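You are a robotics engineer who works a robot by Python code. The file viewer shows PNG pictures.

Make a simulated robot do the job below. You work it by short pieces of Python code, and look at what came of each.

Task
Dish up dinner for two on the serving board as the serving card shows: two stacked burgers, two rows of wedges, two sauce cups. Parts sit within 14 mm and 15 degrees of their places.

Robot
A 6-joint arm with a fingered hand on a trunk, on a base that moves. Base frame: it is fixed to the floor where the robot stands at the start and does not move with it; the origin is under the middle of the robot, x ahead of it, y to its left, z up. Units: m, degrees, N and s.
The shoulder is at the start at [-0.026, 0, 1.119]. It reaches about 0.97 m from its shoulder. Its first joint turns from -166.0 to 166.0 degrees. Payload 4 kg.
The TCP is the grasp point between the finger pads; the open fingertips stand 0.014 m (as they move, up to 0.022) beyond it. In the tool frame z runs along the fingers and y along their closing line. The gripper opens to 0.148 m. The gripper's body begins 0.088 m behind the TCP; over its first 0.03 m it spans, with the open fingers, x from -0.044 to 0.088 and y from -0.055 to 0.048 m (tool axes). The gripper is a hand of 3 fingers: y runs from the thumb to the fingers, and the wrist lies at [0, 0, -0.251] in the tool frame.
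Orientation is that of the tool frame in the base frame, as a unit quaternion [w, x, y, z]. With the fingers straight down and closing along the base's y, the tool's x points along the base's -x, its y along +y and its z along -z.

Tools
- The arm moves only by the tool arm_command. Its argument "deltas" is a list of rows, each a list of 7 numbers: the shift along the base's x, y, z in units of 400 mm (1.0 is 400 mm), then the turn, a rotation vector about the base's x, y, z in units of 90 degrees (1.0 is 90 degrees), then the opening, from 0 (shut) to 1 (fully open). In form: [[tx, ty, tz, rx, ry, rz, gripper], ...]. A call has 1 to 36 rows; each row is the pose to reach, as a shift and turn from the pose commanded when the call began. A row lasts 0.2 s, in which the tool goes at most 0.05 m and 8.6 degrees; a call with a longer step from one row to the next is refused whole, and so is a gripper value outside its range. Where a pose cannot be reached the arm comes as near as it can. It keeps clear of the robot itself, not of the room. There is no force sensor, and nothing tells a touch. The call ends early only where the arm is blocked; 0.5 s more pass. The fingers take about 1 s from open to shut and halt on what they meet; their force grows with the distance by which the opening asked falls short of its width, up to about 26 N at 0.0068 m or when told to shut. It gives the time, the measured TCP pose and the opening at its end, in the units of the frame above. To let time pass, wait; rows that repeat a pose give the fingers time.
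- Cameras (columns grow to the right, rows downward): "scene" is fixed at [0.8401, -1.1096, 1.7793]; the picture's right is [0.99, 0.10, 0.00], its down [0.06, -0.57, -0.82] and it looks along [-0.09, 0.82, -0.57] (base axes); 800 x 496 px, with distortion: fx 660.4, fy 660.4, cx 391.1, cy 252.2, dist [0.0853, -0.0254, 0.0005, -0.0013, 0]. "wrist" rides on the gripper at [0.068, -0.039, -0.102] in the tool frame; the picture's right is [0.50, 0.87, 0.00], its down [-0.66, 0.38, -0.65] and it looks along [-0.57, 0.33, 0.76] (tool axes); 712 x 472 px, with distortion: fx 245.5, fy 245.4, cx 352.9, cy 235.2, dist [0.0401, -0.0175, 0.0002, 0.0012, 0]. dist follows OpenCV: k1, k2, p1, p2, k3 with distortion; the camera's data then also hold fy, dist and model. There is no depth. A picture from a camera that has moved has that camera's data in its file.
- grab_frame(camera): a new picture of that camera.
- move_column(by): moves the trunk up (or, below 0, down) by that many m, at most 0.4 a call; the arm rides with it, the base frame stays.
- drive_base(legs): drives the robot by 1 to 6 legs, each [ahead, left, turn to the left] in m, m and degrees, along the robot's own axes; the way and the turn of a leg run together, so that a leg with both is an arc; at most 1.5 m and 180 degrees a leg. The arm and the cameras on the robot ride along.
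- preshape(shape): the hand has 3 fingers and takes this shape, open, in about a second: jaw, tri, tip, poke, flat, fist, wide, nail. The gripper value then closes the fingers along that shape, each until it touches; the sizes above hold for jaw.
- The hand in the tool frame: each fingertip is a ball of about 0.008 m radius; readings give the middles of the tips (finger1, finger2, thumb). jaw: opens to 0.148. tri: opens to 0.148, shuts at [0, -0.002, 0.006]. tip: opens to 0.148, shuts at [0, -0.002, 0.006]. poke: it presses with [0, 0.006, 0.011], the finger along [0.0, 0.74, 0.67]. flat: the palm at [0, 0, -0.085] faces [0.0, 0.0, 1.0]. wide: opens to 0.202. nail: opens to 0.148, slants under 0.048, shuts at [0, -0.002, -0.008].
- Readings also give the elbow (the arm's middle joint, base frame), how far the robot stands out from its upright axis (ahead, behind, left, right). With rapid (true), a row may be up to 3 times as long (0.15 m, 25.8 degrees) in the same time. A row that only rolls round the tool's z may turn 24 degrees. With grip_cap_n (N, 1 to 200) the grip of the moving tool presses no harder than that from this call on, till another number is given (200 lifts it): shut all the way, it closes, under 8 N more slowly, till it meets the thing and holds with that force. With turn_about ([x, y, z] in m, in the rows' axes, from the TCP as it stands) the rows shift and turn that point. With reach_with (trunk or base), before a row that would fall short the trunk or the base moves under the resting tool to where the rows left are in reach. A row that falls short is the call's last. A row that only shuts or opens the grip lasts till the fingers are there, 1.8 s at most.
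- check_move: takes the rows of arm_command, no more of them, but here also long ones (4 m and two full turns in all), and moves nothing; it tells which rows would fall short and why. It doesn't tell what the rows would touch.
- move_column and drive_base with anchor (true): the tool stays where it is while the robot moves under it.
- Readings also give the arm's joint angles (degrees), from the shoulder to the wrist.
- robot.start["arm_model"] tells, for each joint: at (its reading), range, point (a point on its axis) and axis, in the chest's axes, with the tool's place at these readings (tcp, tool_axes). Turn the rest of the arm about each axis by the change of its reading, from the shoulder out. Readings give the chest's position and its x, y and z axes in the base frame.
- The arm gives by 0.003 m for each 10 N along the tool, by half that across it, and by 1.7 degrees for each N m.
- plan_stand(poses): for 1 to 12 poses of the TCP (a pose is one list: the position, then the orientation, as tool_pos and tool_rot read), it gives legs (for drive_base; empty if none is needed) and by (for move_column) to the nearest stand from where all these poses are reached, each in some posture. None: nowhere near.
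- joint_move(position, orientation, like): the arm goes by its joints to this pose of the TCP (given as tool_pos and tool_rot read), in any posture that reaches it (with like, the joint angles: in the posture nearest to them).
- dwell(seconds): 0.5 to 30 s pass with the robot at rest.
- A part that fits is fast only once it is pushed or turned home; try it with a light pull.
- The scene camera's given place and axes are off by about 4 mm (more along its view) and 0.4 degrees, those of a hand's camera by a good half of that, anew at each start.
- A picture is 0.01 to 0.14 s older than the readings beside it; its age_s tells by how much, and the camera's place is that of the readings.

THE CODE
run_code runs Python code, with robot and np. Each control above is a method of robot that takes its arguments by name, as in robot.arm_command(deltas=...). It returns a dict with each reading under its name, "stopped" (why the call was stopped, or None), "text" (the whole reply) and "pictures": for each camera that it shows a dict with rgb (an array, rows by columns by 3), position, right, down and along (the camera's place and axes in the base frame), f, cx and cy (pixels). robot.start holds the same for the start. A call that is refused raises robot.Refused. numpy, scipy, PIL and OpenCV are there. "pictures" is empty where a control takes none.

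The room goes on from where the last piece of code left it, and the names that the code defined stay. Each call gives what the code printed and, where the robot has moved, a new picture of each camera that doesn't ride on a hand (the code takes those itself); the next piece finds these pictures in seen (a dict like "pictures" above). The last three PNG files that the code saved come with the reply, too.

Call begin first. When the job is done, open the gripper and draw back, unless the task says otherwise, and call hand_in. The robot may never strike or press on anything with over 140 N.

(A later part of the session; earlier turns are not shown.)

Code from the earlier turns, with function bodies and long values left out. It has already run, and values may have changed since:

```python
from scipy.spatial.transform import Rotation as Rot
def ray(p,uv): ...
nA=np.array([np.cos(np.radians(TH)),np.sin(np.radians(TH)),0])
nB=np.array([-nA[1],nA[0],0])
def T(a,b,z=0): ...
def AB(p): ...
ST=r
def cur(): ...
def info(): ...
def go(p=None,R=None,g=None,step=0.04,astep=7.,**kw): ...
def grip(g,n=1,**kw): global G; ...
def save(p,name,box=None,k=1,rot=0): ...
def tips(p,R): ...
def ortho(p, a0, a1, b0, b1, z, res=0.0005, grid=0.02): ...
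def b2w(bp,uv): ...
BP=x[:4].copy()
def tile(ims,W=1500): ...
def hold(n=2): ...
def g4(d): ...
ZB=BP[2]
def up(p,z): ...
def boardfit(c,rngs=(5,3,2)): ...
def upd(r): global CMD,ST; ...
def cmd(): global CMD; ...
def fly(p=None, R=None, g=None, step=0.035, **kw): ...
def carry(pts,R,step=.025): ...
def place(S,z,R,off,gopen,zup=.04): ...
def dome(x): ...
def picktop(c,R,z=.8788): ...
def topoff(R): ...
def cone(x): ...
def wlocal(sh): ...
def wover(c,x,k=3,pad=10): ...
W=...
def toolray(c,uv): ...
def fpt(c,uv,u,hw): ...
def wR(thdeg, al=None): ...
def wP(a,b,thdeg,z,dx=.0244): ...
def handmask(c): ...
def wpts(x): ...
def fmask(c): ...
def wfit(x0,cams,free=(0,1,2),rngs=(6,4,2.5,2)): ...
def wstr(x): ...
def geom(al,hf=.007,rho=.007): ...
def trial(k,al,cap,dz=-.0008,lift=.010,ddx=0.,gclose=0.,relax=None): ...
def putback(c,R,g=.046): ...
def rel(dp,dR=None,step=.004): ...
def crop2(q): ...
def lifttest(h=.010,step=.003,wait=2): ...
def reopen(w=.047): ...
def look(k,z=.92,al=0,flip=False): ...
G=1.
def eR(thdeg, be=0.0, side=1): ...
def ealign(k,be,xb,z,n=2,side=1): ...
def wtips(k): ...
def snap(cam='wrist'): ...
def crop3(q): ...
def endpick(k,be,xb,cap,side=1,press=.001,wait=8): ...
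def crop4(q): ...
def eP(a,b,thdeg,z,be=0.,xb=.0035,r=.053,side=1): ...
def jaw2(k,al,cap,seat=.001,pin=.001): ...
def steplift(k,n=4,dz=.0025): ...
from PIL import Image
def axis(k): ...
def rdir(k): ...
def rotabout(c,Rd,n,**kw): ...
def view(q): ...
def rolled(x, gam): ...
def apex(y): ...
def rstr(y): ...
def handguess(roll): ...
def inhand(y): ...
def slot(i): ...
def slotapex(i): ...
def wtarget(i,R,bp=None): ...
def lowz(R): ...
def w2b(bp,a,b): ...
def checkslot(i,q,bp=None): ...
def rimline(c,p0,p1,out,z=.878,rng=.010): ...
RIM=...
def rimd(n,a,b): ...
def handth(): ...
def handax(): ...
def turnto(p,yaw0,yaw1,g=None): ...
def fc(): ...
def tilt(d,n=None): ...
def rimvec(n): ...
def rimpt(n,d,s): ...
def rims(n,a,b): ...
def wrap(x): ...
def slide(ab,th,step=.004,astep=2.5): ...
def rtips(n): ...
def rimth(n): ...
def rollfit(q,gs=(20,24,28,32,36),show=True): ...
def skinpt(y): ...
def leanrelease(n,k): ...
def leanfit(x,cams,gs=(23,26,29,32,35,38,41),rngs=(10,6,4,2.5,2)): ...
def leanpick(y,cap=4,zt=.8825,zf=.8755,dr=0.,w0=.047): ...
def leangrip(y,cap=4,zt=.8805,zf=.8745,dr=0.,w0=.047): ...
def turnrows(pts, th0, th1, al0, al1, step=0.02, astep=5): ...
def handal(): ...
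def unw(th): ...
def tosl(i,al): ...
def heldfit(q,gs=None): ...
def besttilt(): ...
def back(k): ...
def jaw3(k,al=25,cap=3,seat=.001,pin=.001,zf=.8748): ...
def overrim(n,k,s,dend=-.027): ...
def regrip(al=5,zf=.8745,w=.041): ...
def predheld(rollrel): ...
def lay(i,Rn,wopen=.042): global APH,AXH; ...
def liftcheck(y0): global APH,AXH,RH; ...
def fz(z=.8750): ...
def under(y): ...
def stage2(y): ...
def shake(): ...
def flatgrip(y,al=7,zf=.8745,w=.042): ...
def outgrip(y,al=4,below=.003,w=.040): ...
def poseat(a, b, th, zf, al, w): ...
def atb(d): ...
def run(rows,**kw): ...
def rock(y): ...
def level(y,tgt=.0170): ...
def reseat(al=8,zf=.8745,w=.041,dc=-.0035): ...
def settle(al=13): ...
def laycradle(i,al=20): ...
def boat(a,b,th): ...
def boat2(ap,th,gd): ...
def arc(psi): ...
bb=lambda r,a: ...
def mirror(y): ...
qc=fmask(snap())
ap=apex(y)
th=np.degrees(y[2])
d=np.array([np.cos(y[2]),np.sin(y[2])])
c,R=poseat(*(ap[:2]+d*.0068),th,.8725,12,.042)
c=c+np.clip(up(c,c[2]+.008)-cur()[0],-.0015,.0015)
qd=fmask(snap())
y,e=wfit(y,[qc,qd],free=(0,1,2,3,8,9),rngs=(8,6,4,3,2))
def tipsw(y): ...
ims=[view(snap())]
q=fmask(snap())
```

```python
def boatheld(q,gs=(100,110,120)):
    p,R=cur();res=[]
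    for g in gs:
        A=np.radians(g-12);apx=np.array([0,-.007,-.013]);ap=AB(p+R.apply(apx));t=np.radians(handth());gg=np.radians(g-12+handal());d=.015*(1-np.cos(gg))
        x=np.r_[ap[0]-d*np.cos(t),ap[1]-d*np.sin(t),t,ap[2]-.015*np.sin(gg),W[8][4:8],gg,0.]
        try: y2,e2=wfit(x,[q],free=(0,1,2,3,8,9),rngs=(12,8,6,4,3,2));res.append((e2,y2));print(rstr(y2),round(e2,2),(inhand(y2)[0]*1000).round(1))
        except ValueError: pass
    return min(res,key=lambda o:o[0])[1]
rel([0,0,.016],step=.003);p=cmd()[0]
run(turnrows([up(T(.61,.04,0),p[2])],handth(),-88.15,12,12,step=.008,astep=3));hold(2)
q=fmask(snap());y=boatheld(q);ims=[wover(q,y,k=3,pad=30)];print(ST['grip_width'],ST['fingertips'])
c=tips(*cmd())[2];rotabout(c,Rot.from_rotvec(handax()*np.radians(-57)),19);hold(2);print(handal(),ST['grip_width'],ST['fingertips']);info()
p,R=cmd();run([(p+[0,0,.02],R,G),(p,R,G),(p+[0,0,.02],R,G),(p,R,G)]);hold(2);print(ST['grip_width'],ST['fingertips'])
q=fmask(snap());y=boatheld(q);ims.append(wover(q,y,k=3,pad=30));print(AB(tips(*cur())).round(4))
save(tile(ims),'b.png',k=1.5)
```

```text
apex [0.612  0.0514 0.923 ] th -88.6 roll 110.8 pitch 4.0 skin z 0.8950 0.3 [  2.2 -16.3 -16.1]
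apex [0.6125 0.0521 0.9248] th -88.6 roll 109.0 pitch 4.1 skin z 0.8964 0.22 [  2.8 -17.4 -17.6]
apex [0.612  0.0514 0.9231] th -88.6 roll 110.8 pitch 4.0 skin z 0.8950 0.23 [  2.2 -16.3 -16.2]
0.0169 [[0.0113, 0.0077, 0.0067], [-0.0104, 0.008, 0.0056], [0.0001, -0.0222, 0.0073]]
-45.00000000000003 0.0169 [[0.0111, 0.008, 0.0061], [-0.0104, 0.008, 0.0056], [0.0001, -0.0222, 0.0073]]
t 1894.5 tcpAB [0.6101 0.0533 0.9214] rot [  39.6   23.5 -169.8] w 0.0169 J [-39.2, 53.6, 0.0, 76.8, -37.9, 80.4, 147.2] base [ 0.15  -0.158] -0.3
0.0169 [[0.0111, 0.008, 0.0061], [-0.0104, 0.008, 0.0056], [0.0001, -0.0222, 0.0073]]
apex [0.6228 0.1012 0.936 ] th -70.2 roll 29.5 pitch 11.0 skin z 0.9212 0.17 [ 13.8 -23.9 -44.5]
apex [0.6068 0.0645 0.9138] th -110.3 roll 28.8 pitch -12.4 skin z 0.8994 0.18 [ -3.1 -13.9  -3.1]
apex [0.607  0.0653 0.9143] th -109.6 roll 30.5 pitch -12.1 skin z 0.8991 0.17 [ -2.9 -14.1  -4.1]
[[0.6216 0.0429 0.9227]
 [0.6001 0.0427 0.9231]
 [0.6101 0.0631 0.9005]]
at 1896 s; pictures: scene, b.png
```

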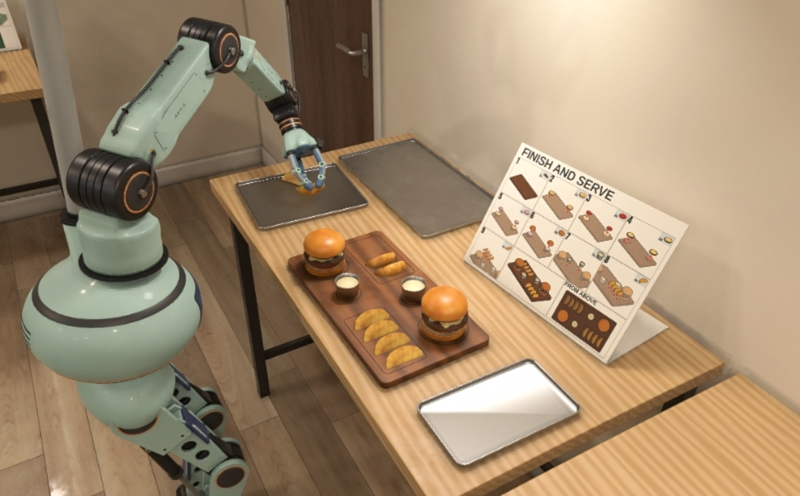

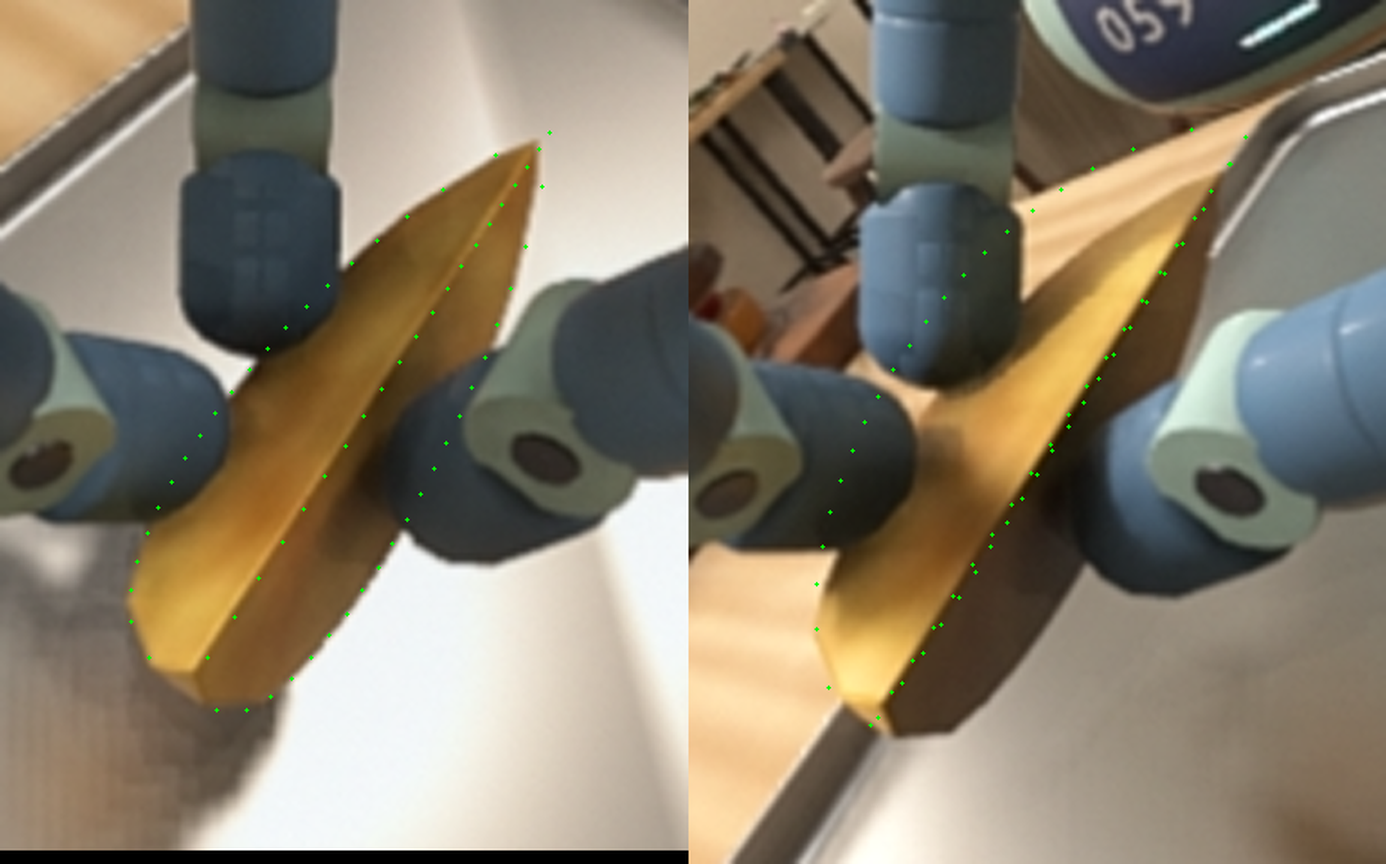

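```python
cam=snap();p,R=cur()
for name,(u,v) in (('DIP',(842,537)),('PIP',(1010,503))):
    d=ray(cam,(711-u/2,471-v/2));d=R.inv().apply(np.ravel(d));o=R.inv().apply(cam['position']-p);t=(.007-o[0])/d[0];print(name,(o+t*d).round(4))
PIV=np.array([.002,-.019,.0186]);i=6;u,v,sg=slot(i);th=np.degrees(BP[3])+sg*90;rd=np.cos(np.radians(th))*nA+np.sin(np.radians(th))*nB
Rn=wR(th,-47);tg=b2w(BP,(u-sg*.015,v))[0]+rd*.001;c=tg-Rn.apply(PIV);print(AB(c))
carry([up(cmd()[0],.96)],Rn,step=.01);carry([T(.64,-.10,.96),up(c,.96)],Rn,step=.015);fly(up(c,c[2]+.022),Rn,step=.006)
q=fmask(snap());print(ST['grip_width'],ST['fingertips']);info()
Image.fromarray(q['rgb'][::-1,::-1]).resize((1424,944),Image.LANCZOS).save('w.png');bp=boardfit(q)
```

```text
DIP [ 0.007  -0.0313 -0.0159]
PIP [ 0.007  -0.0528 -0.042 ]
[ 0.63359783 -0.26487824  0.90895148]
0.0164 [[0.0092, 0.0075, 0.0055], [-0.0075, 0.0083, 0.0051], [0.0002, -0.0231, 0.0075]]
t 1905.3 tcpAB [ 0.6336 -0.2638  0.9315] rot [  41.6   24.5 -169. ] w 0.0164 J [-8.7, 40.2, 0.0, 104.4, -61.1, 57.4, 144.8] base [ 0.15  -0.158] -0.3
board shift mm [ 1.2 -0.5] deg -0.2 64 0.88
at 1905 s; pictures: scene, w.png
```

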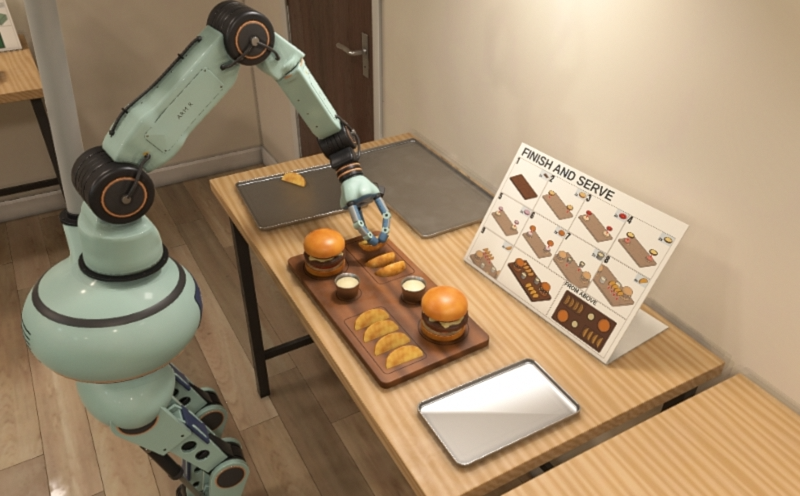

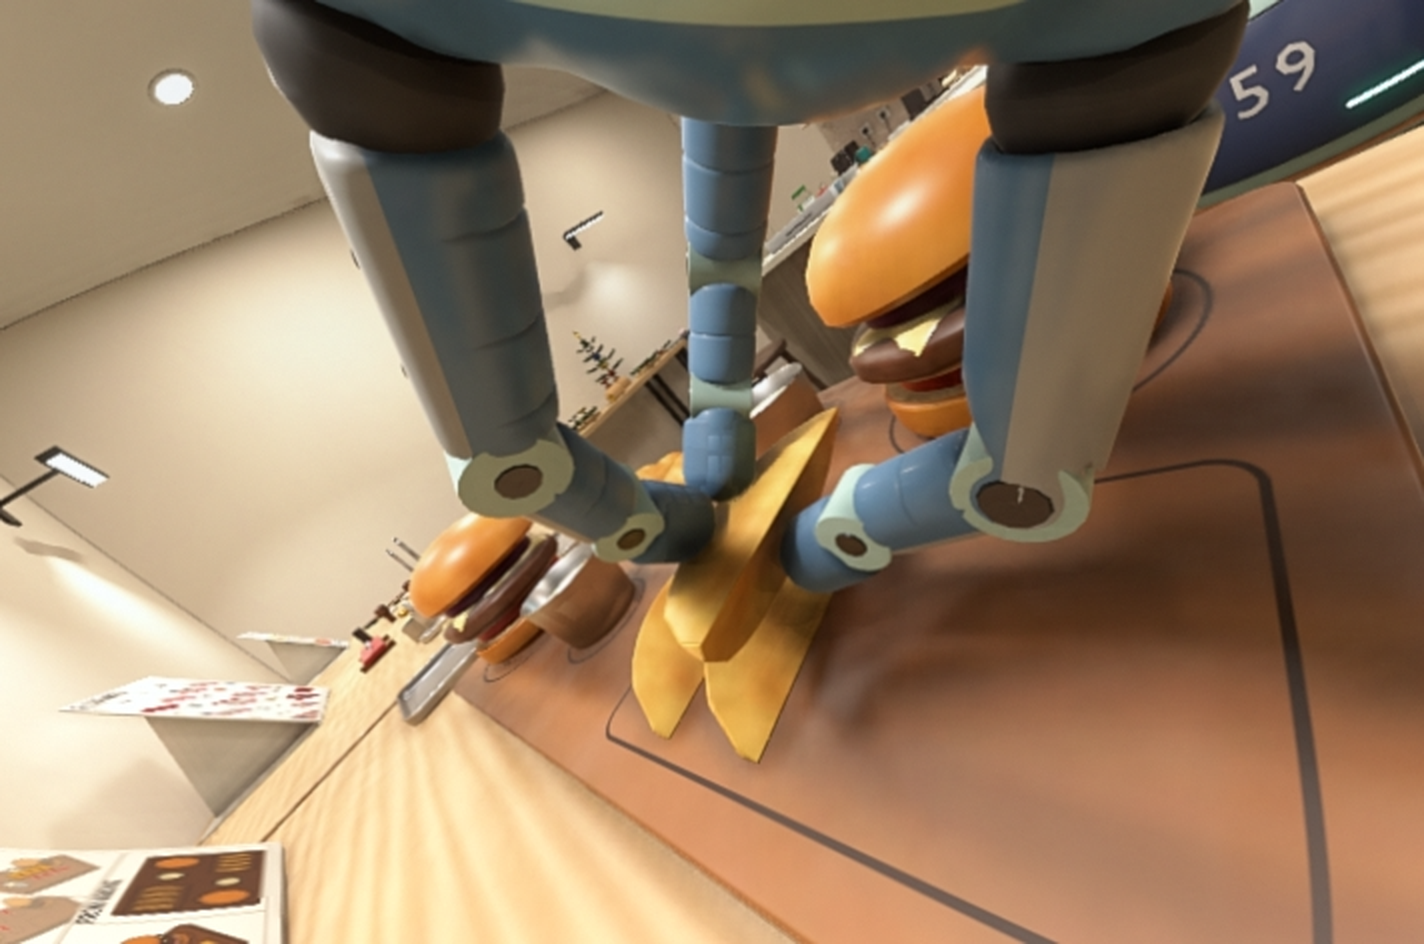

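```python
f=np.array(ST['fingertips']);zt=ZB+.0045+.0012;c[2]=max(zt-Rn.apply(f[2])[2],ZB-.0005-Rn.apply(PIV)[2]);print(c[2])
fly(up(c,c[2]+.007),Rn,step=.004);c=c+np.clip(up(c,c[2]+.007)-cur()[0],-.0015,.0015);go(c,Rn,step=.0015);hold(2);ims=[view(snap())];print(AB(tips(*cur())).round(4).tolist(),(cur()[0]-c).round(4))
qt=-f[2,1];sA=np.sin(np.radians(47))
for w_,out in ((.034,.001),(.040,.004),(.040,.012),(.040,.020),(.040,.028)):
    dq=w_/2+.008-qt;go(c+[0,0,dq*sA]-rd*out,Rn,g=g4(w_),step=.001);hold(3);ims.append(view(snap()));print(AB(tips(*cur())).round(4).tolist())
save(tile(ims,900),'a.png',k=1.8)
```

```text
0.9100798475423145
[[0.6446, -0.2749, 0.911], [0.6279, -0.2757, 0.9119], [0.6348, -0.2558, 0.8873]] [ 0.001  -0.0005  0.    ]
[[0.6572, -0.2767, 0.9152], [0.6134, -0.2786, 0.9161], [0.6341, -0.2525, 0.8873]]
[[0.6599, -0.2742, 0.9173], [0.6122, -0.2761, 0.9166], [0.6357, -0.247, 0.8854]]
[[0.6581, -0.2654, 0.9189], [0.6105, -0.2673, 0.9182], [0.6339, -0.2382, 0.887]]
[[0.6592, -0.2583, 0.9185], [0.6116, -0.2601, 0.9178], [0.635, -0.231, 0.8866]]
[[0.6591, -0.2502, 0.9194], [0.6114, -0.252, 0.9187], [0.6349, -0.2229, 0.8875]]
at 1921 s; pictures: scene, a.png
```

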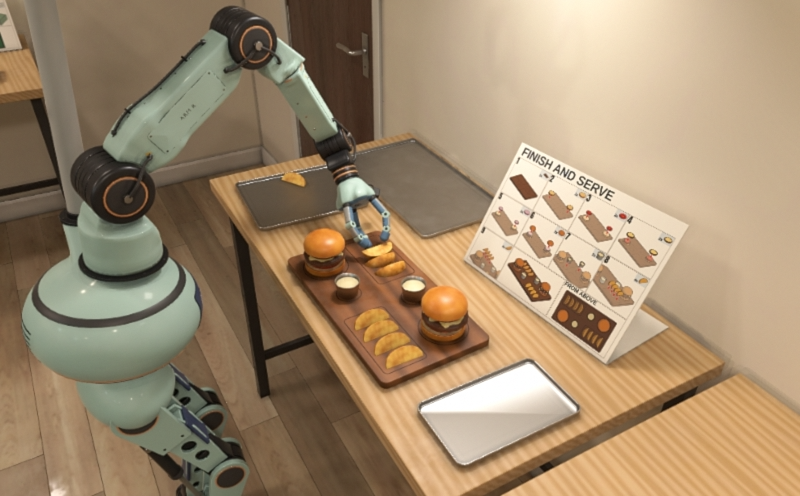

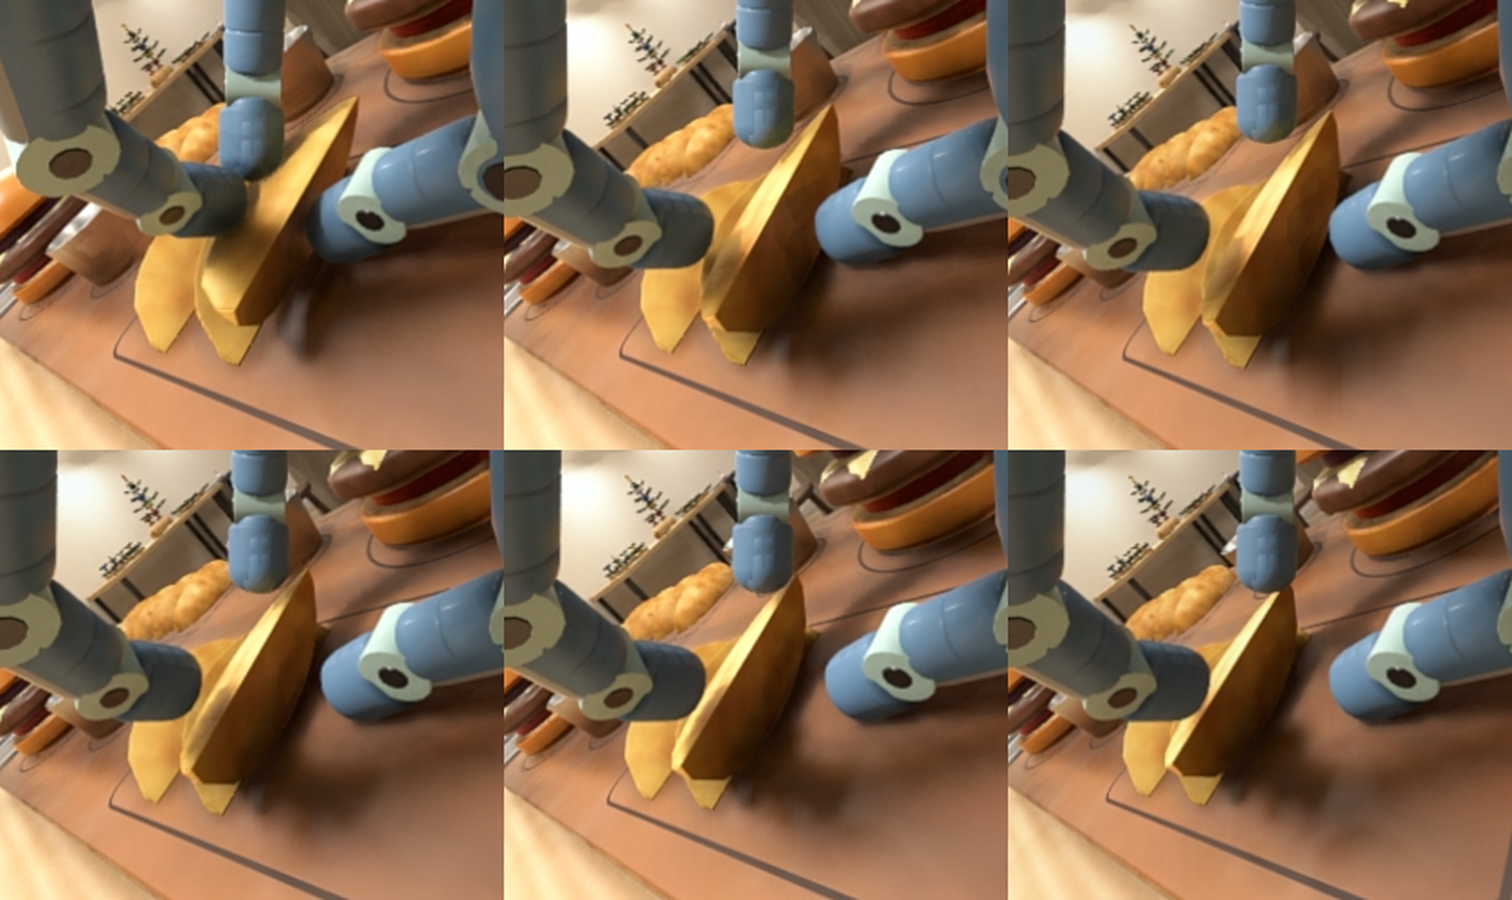

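```python
qa=fmask(snap())
rel(-rd*.012+[0,0,.012],step=.004);rel([0,0,.04],step=.01)
fly(T(.635,-.262,.955),wR(th,0),g=g4(.047),step=.015);qb=fmask(snap())
res=[]
for gd in (70,80,90,100):
    g=np.radians(gd);apx=AB(tg)[:2]-.030*np.cos(g)*np.array([np.cos(np.radians(th)),np.sin(np.radians(th))]);x=boat2(apx,np.radians(th),gd);x[3]+=ZB-.869
    y2,e2=wfit(x,[qb],free=(0,1,2,8,9),rngs=(10,6,4,3,2));print(rstr(y2),round(e2,2));res.append((e2,y2))
y=min(res,key=lambda o:o[0])[1]
save(tile([wover(qa,y,k=3,pad=30),wover(qb,y,k=4,pad=50)]),'b.png');save(ortho(qb,.57,.70,-.36,-.21,ZB+.0295,res=.0002,grid=.01),'a.png')
checkslot(5,qb);checkslot(4,qb)
```

```text
apex [ 0.6361 -0.2575  0.911 ] th -83.6 roll 60.2 pitch -2.9 skin z 0.8850 0.17
apex [ 0.6338 -0.2641  0.9123] th -91.4 roll 88.2 pitch -4.5 skin z 0.8823 0.56
apex [ 0.6362 -0.2616  0.9114] th -105.9 roll 72.2 pitch -38.0 skin z 0.8828 0.49
apex [ 0.6367 -0.2622  0.9118] th -105.1 roll 74.6 pitch -36.8 skin z 0.8828 0.51
slot 5 err uv mm [-1.1 -0.9] deg 1.8 res 0.5
slot 4 err uv mm [-2.9  0.9] deg 0.5 res 0.3
at 1926 s; pictures: scene, b.png, a.png
```

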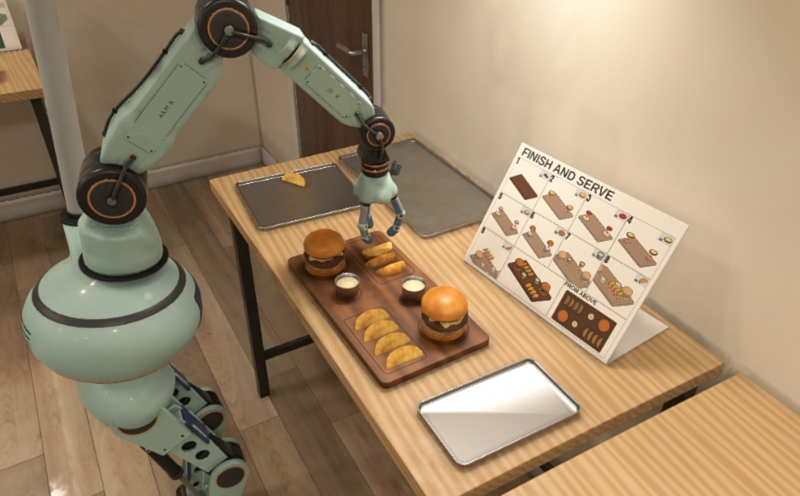

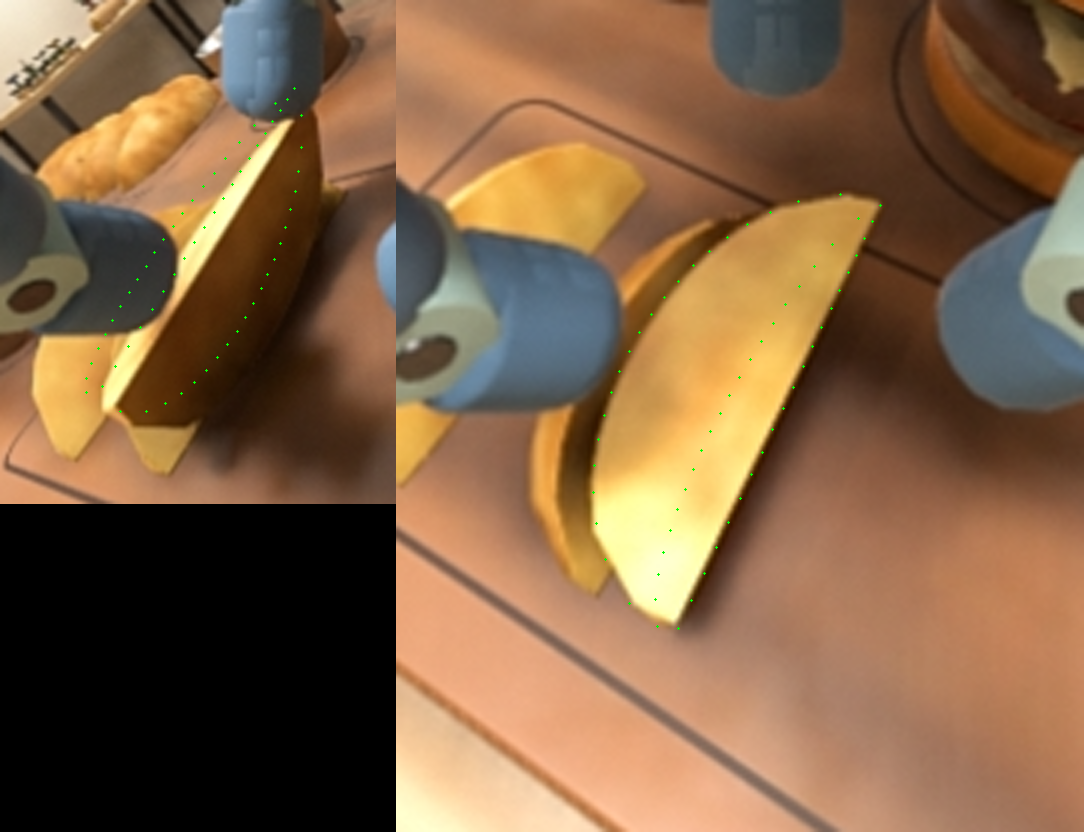

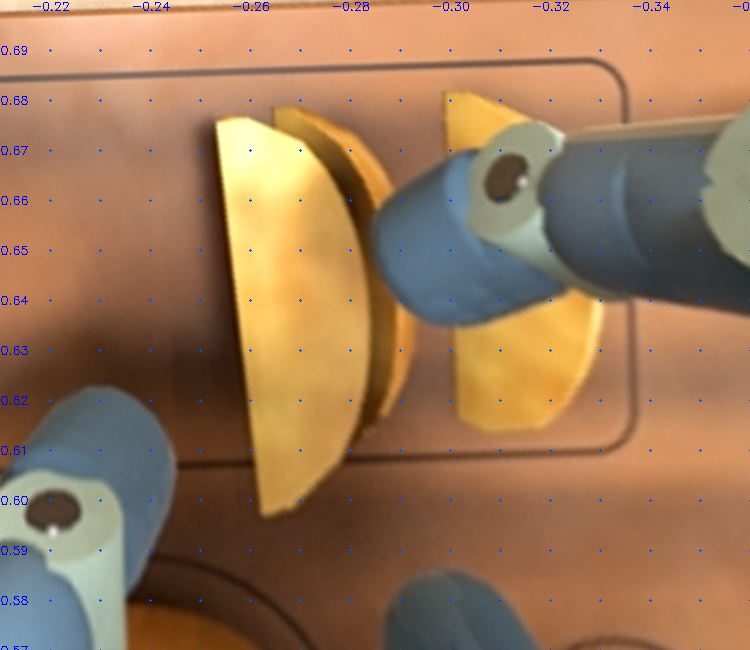

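```python
t2=-83.7;rd2=np.cos(np.radians(t2))*nA+np.sin(np.radians(t2))*nB;R=wR(t2,15);f=np.array([0,.009,.006])
def fp(r,z): return T(.6362,-.2577,z)+rd2*r-R.apply(f)
fly(fp(.008,.935),R,g=g4(.020),step=.008);fly(fp(.008,.919),R,step=.004);ims=[view(snap())]
for r_,z_ in ((.005,.913),(.001,.910),(-.004,.9085)):
    go(fp(r_,z_),R,step=.001);hold(2);ims.append(view(snap()));lag=cur()[0]-cmd()[0];print(AB(tips(*cur()))[:2].mean(0).round(4),lag.round(4))
    if lag[2]>.003: break
rel(-rd2*.006+[0,0,.012],step=.0012);hold(2);ims.append(view(snap()))
rel([0,0,.02],step=.005);hold(2);q=fmask(snap());ims.append(view(q))
save(tile(ims,900),'a.png',k=1.8)
```

```text
[ 0.6374 -0.2633  0.9134] [ 0.0004 -0.0001  0.0006]
[ 0.637  -0.259   0.9102] [ 0.0004  0.0003 -0.    ]
[ 0.6368 -0.2533  0.9094] [0.0003 0.0011 0.0007]
at 1941 s; pictures: scene, a.png
```

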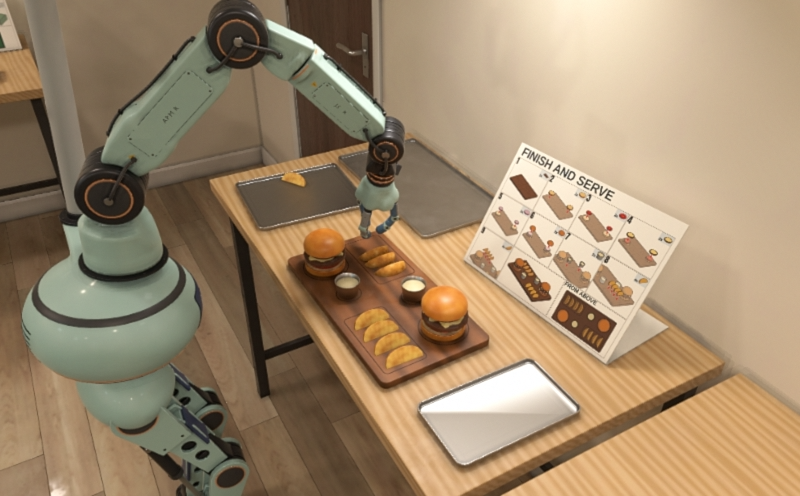

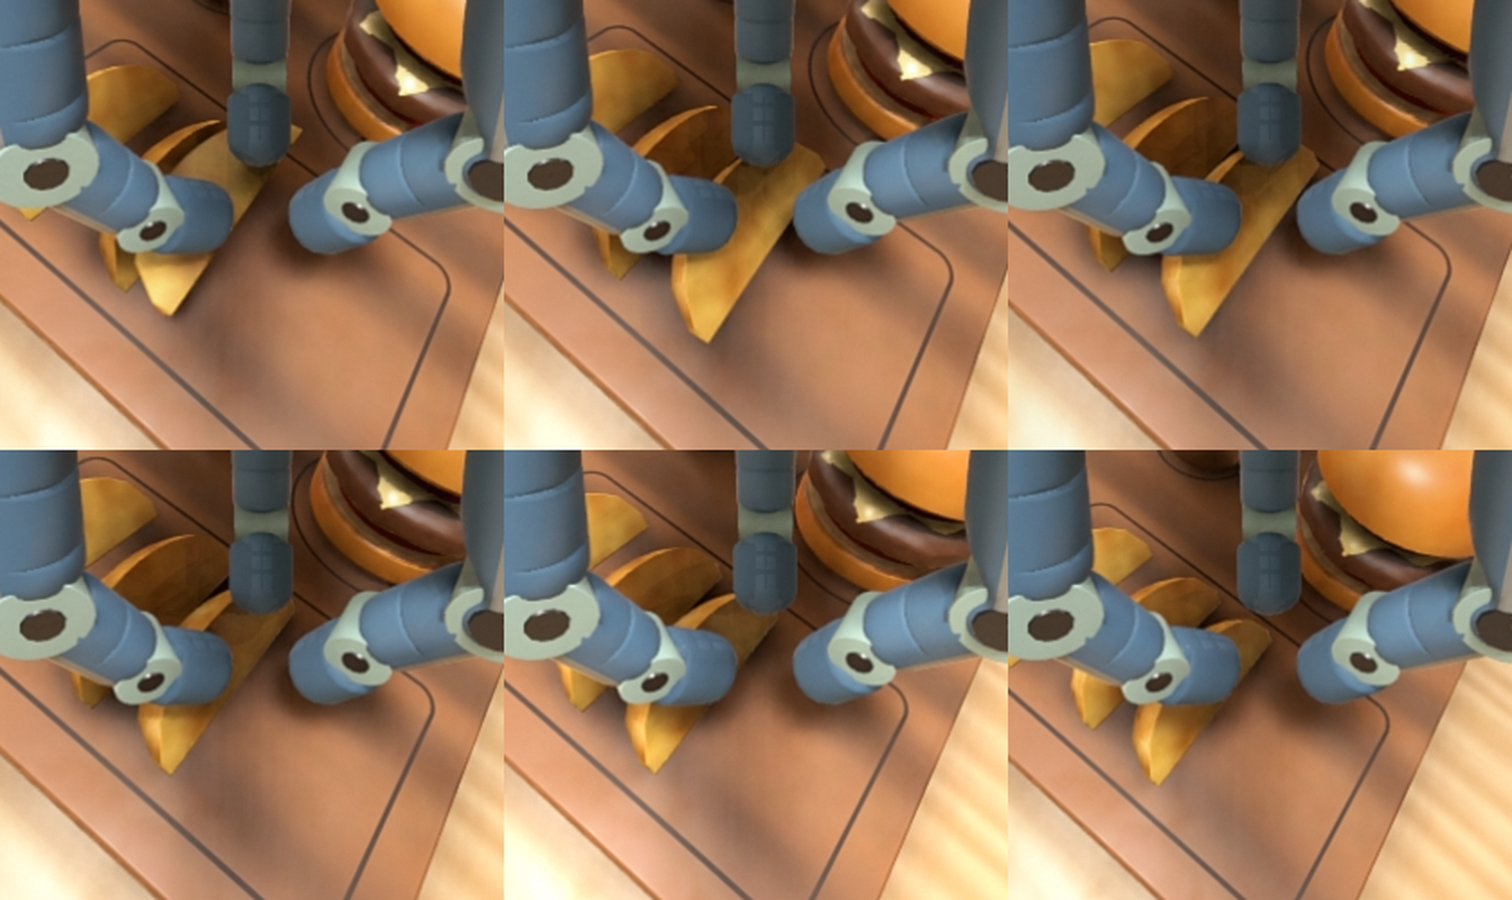

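```python
fly(T(.635,-.27,.985),wR(th,0),g=g4(.07),step=.015);q=snap();bp=boardfit(q)
for i in (4,5,6): checkslot(i,q,bp)
save(ortho(q,.57,.71,-.38,-.17,ZB,res=.0003),'a.png')
back(2);q=look(2);save(ortho(q,.55,.68,.12,.26,.869,res=.0002,grid=.01),'b.png');info()
```

```text
board shift mm [1. 3.] deg 0.05 117 0.2
slot 4 err uv mm [-2.2  1.3] deg 0.6 res 0.2
slot 5 err uv mm [-0.7 -1. ] deg 1.3 res 0.4
slot 6 err uv mm [ 9.6 -0.7] deg 2.6 res 0.21
wedge 2 [0.601  0.1863] th 30.7 z 0.8690 [] 0.3
t 1949.4 tcpAB [0.6211 0.1968 0.9213] rot [ -0.   -0.2 -53.9] w 0.0469 J [-36.2, 45.3, 0.0, 79.4, -4.6, 50.8, 2.9] base [ 0.15  -0.158] -0.3
at 1949 s; pictures: scene, a.png, b.png
```

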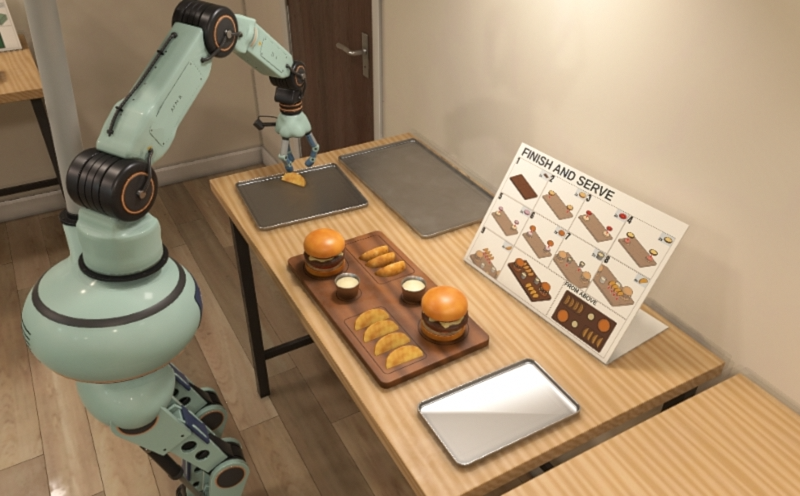

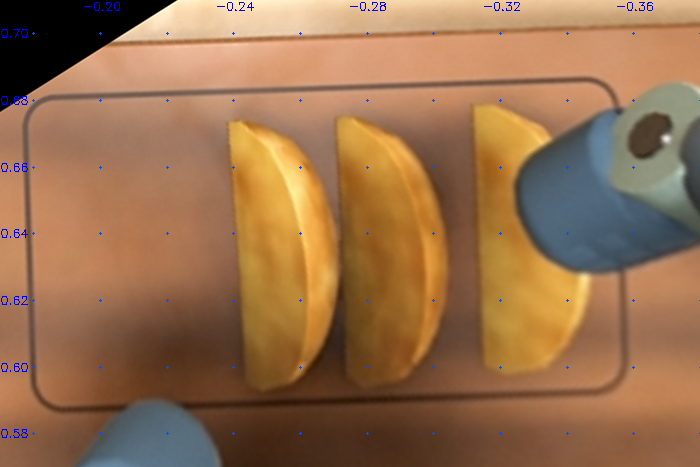

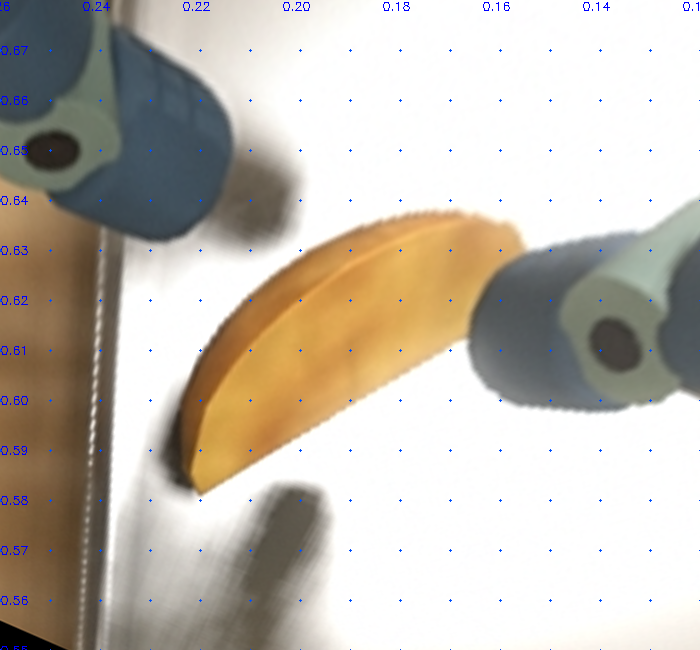

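```python
x=W[2];t2=np.degrees(x[2]);rd2=rdir(2);R=wR(t2,30);f=np.array([0,.010,.006]);c=wP(x[0],x[1],t2,.8775,.039)-R.apply(f)
fly(up(c,.915),R,g=g4(.024),step=.01);fly(c,R,step=.004);ims=[view(snap())];print(wtips(2).tolist())
rel(-rd2*.042,step=.003);hold(2);ims.append(view(snap()));rel(rd2*.004,step=.002);rel([0,0,.035],step=.008)
W[2][:2]-=.037*np.array([np.cos(x[2]),np.sin(x[2])]);q=look(2);jaw3(2);ims.append(view(snap()))
tilt(6);fz();print(wtips(2).tolist(),ST['grip_width'])
slide((.585,.125),60);ims.append(view(snap()));print(rtips('L'))
save(tile(ims,1200),'c.png',k=1.5)
assert .011<ST['grip_width']<.028
s=rims('L',.60,-.02)
slide(rimpt('L',-.07,s),rimth('L'));print(rtips('L'))
assert .011<ST['grip_width']<.028
y,q=overrim('L',2,s,dend=-.0265)
```

```text
Traceback (most recent call last):
  File "code25", line 38, in fly
    go(p,R,g,step=step,**kw); hold(2); blend()
    ~~^^^^^^^^^^^^^^^^^^^^^^
  File "code7", line 35, in go
    def go(p=None,R=None,g=None,step=0.04,astep=7.,**kw): return run(mkrows([(p,R,g)],step,astep),**kw)
                                                                 ~~~^^^^^^^^^^^^^^^^^^^^^^^^^^^^^^^^^^^
  File "code147", line 6, in run
    r=_run(rows[:max(n,1)],**kw);rows=rows[max(n,1):]
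  File "code25", line 33, in run
    if c.get('would fall short'): raise RuntimeError(c['text'])
                                  ^^^^^^^^^^^^^^^^^^^^^^^^^^^^^
RuntimeError: would fall short: row 5 (row 5: the arm is stretched; short by 0.002 m and 4.0 degrees; no clear posture reaches the last pose from here; it does with the base 0.1 m ahead and 0.0 to the left; it does with the tool turned by [27.0, 8.0, -11.0] degrees about the base axes; with reach_with the robot looks for a place from which the rows are in reach)
fingertips at the last pose, as now bent (base frame): [[0.388, 0.542, 0.903], [0.436, 0.52, 0.901], [0.394, 0.495, 0.925]]
at 1949 s; pictures: scene
```

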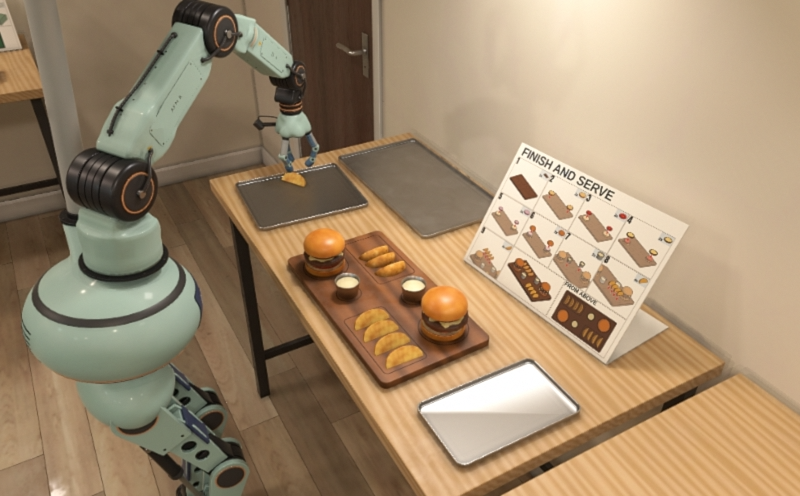

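```python
x=W[2];t2=np.degrees(x[2]);R=wR(t2,6);f=np.array([0,.015,.006]);c0=wP(x[0],x[1],t2,.8770,.0335)
fly(up(c0-R.apply(f),.915),R,g=g4(.044),step=.01);fly(c0-R.apply(f),R,step=.004);ims=[view(snap())];print(wtips(2).tolist())
rows=[];pc=c0.copy();t=t2
for j in range(30):
    if j>=4: t+=1.0
    pc=pc-.003*(np.cos(np.radians(t))*nA+np.sin(np.radians(t))*nB);Rj=wR(t,6);rows.append((pc-Rj.apply(f),Rj,G))
run(rows);hold(2);ims.append(view(snap()));dv=np.array([np.cos(np.radians(t)),np.sin(np.radians(t))])
rel(T(*(dv*.003),0),step=.002);rel([0,0,.035],step=.008)
W[2][:3]=np.r_[AB(pc)[:2]-.030*dv,np.radians(t)];q=look(2);ims.append(wover(q,W[2],k=2,pad=25));save(tile(ims),'c.png',k=2)
```

```text
[[0.0337, 0.0249, 0.8765], [0.0341, -0.027, 0.877], [-0.0108, -0.0011, 0.8823]]
wedge 2 [0.5472 0.1184] th 55.0 z 0.8690 [] 0.41
at 1963 s; pictures: scene, c.png
```

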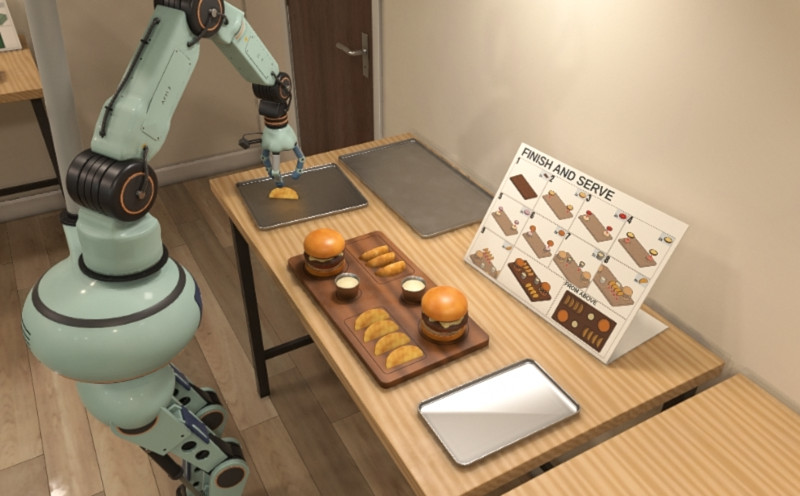

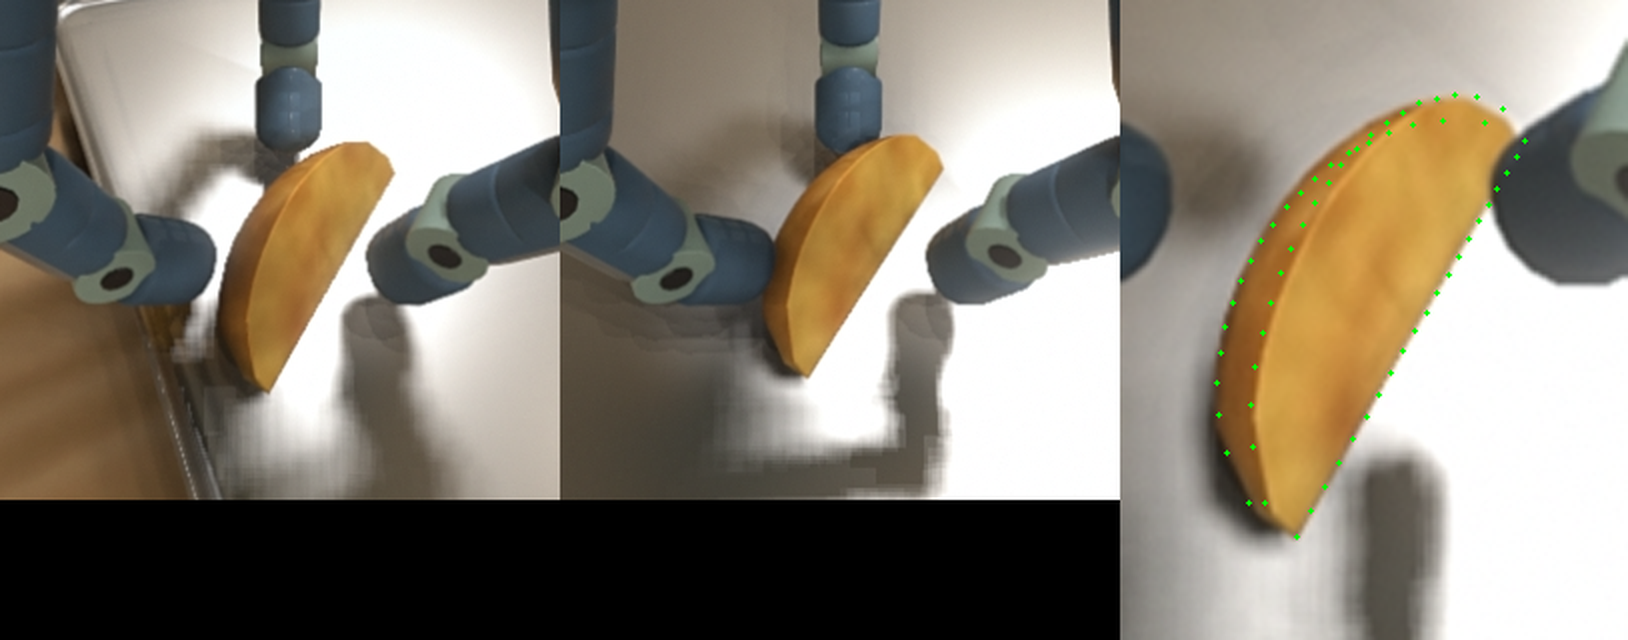

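```python
x=W[2];t2=np.degrees(x[2]);R=wR(t2,6);c0=wP(x[0],x[1],t2,.8765,.0335)
fly(c0-R.apply(f),R,g=g4(.044),step=.006)
rows=[];pc=c0.copy();t=t2
for j in range(24):
    if j>=2: t+=1.5
    pc=pc-.003*(np.cos(np.radians(t))*nA+np.sin(np.radians(t))*nB);Rj=wR(t,6);rows.append((pc-Rj.apply(f),Rj,G))
run(rows);hold(2);dv=np.array([np.cos(np.radians(t)),np.sin(np.radians(t))])
rel(T(*(dv*.003),0),step=.002);rel([0,0,.035],step=.008)
W[2][:3]=np.r_[AB(pc)[:2]-.029*dv,np.radians(t)];q=look(2);jaw3(2);ims=[view(snap())]
tilt(6);fz();print(wtips(2).tolist(),ST['grip_width'])
s=rims('L',.565,-.02)
slide(rimpt('L',-.055,s),rimth('L'));print(rtips('L'));ims.append(view(snap()));save(tile(ims,1200),'c.png',k=1.5)
assert .011<ST['grip_width']<.028
y,q=overrim('L',2,s,dend=-.0262)
r=rimline(q,(.62,-.018),(.70,-.023),(0,-1),z=.877);print([(round(bb(r,a),4),round(bb(RIM['R'],a),4)) for a in (.565,.65)])
```

```text
wedge 2 [0.5427 0.0494] th 86.4 z 0.8690 [] 0.2
[[0.0451, 0.0202, 0.8735], [0.0454, -0.0253, 0.8731], [0.0106, -0.0021, 0.8899]]
0.0172 [[0.0049, 0.0039, 0.005], [-0.0081, 0.0046, 0.0049], [0.0, -0.0238, 0.006]]
[[0.0343, 0.0023, 0.8759], [0.035, -0.0107, 0.8757], [0.0088, -0.0027, 0.8867]] 0.0164
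[[0.0343, 0.0035, 0.8767], [0.0349, -0.0095, 0.8764], [0.0101, -0.0014, 0.8902]] 0.0166
([[-0.0555, 0.5568, 0.8756], [-0.056, 0.5707, 0.8753], [-0.0311, 0.5626, 0.8891]], 0.0166)
([[-0.0467, 0.5583, 0.8751], [-0.0478, 0.572, 0.8751], [-0.0229, 0.564, 0.8889]], 0.0166)
([[-0.0455, 0.5601, 0.8756], [-0.0465, 0.5731, 0.8749], [-0.0271, 0.5654, 0.8933]], 0.0163)
([[-0.0257, 0.5594, 0.8762], [-0.0266, 0.5724, 0.8755], [-0.0073, 0.5647, 0.8939]], 0.0163)
[(23, np.float64(0.74)), (26, np.float64(0.6)), (29, np.float64(0.44)), (32, np.float64(0.37)), (35, np.float64(0.3)), (38, np.float64(0.33)), (41, np.float64(0.3))]
apex [ 0.561  -0.0262  0.8862] th 85.8 roll 35.0 pitch 0.0 skin z 0.8690 0.011696536476101783
n 25 out deg -93.41 d -0.0166 med 0.1
[(np.float64(-0.0171), np.float64(-0.0147)), (np.float64(-0.0221), np.float64(-0.02))]
at 2006 s; pictures: scene, c.png, a.png, b.png
```

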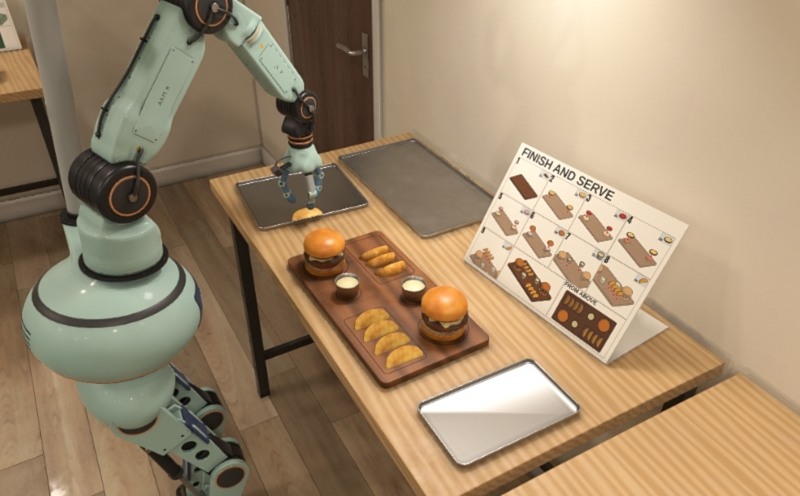

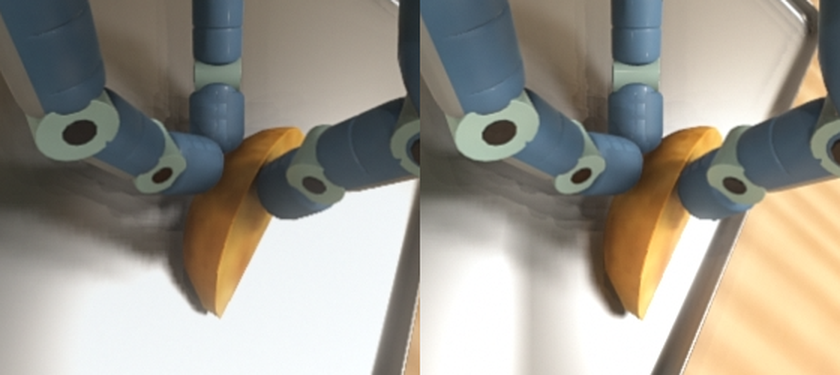

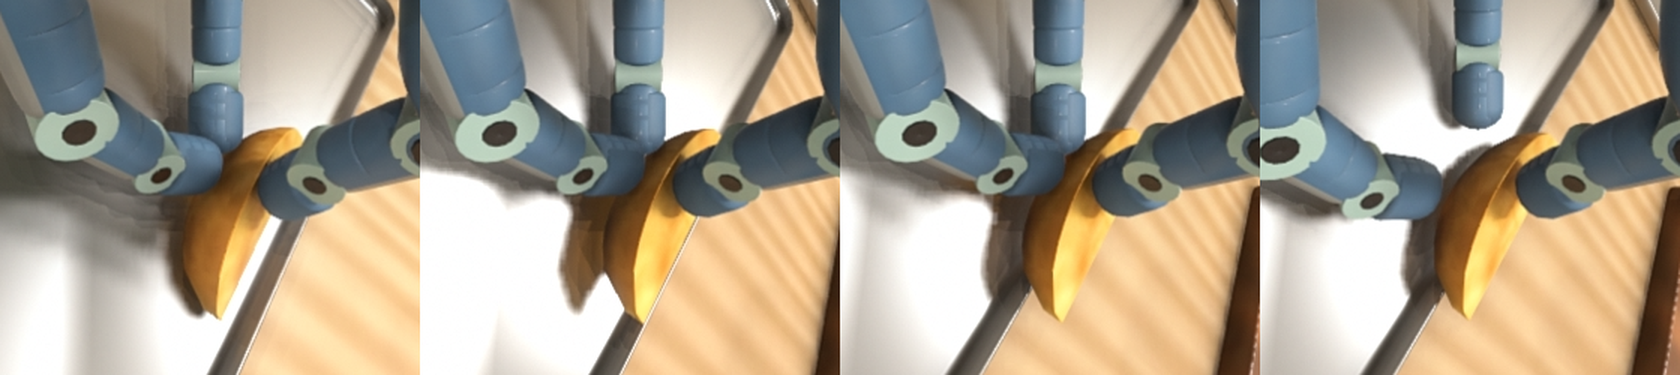

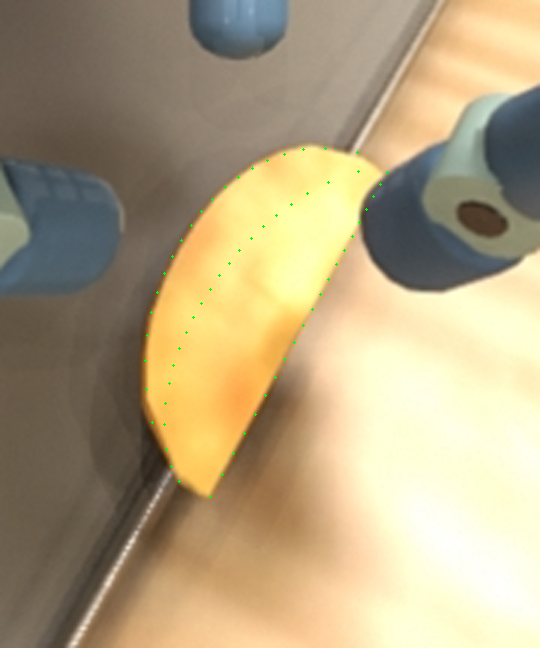

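```python
Y2=y.copy()
go(up(cmd()[0],.97),step=.02);run(turnrows([T(.64,-.10,.975),T(.635,-.262,.975)],unw(handth()),th,0,0,step=.03,astep=7))
fly(T(.635,-.262,.945),wR(th,0),g=g4(.06),step=.012);q=snap();bp=boardfit(q);x=checkslot(6,q,bp);x5=checkslot(5,q,bp)
u,v,sg=slot(6);err=(w2b(bp,*(x[:2]+.015*np.array([np.cos(x[2]),np.sin(x[2])])))-[u,v])[0];print(err)
R=wR(th,5);f=np.array([0,.010,.006])
def fp(r,z): return T(x[0],x[1],z)+rd*r-R.apply(f)
zf=ZB-.002+.018
fly(fp(.0335,zf+.02),R,g=g4(.024),step=.008);fly(fp(.0335,zf),R,step=.003);ims=[view(snap())];print((cur()[0]-cmd()[0]).round(4))
go(fp(.029-err,zf),R,step=.001);hold(2);ims.append(view(snap()));rel(rd*.003,step=.001);rel([0,0,.03],step=.006)
fly(T(.635,-.262,.945),wR(th,0),g=g4(.06),step=.012);q=snap();bp=boardfit(q)
for i in (4,5,6): checkslot(i,q,bp)
ims.append(view(q));save(tile(ims),'a.png',k=2)
```

```text
board shift mm [1.  1.3] deg 0.02 107 0.19
slot 6 err uv mm [ 9.8 -0.5] deg 2.8 res 0.27
slot 5 err uv mm [-0.8 -1.2] deg 0.9 res 0.4
0.009763535699495896
[ 0.0001 -0.0002 -0.0014]
board shift mm [1.4 1.5] deg 0.05 106 0.22
slot 4 err uv mm [-2.5  1.3] deg 0.7 res 0.22
slot 5 err uv mm [-1.2 -1.1] deg 0.9 res 0.36
slot 6 err uv mm [-0.1  0.7] deg 2.4 res 0.2
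at 2026 s; pictures: scene, a.png
```

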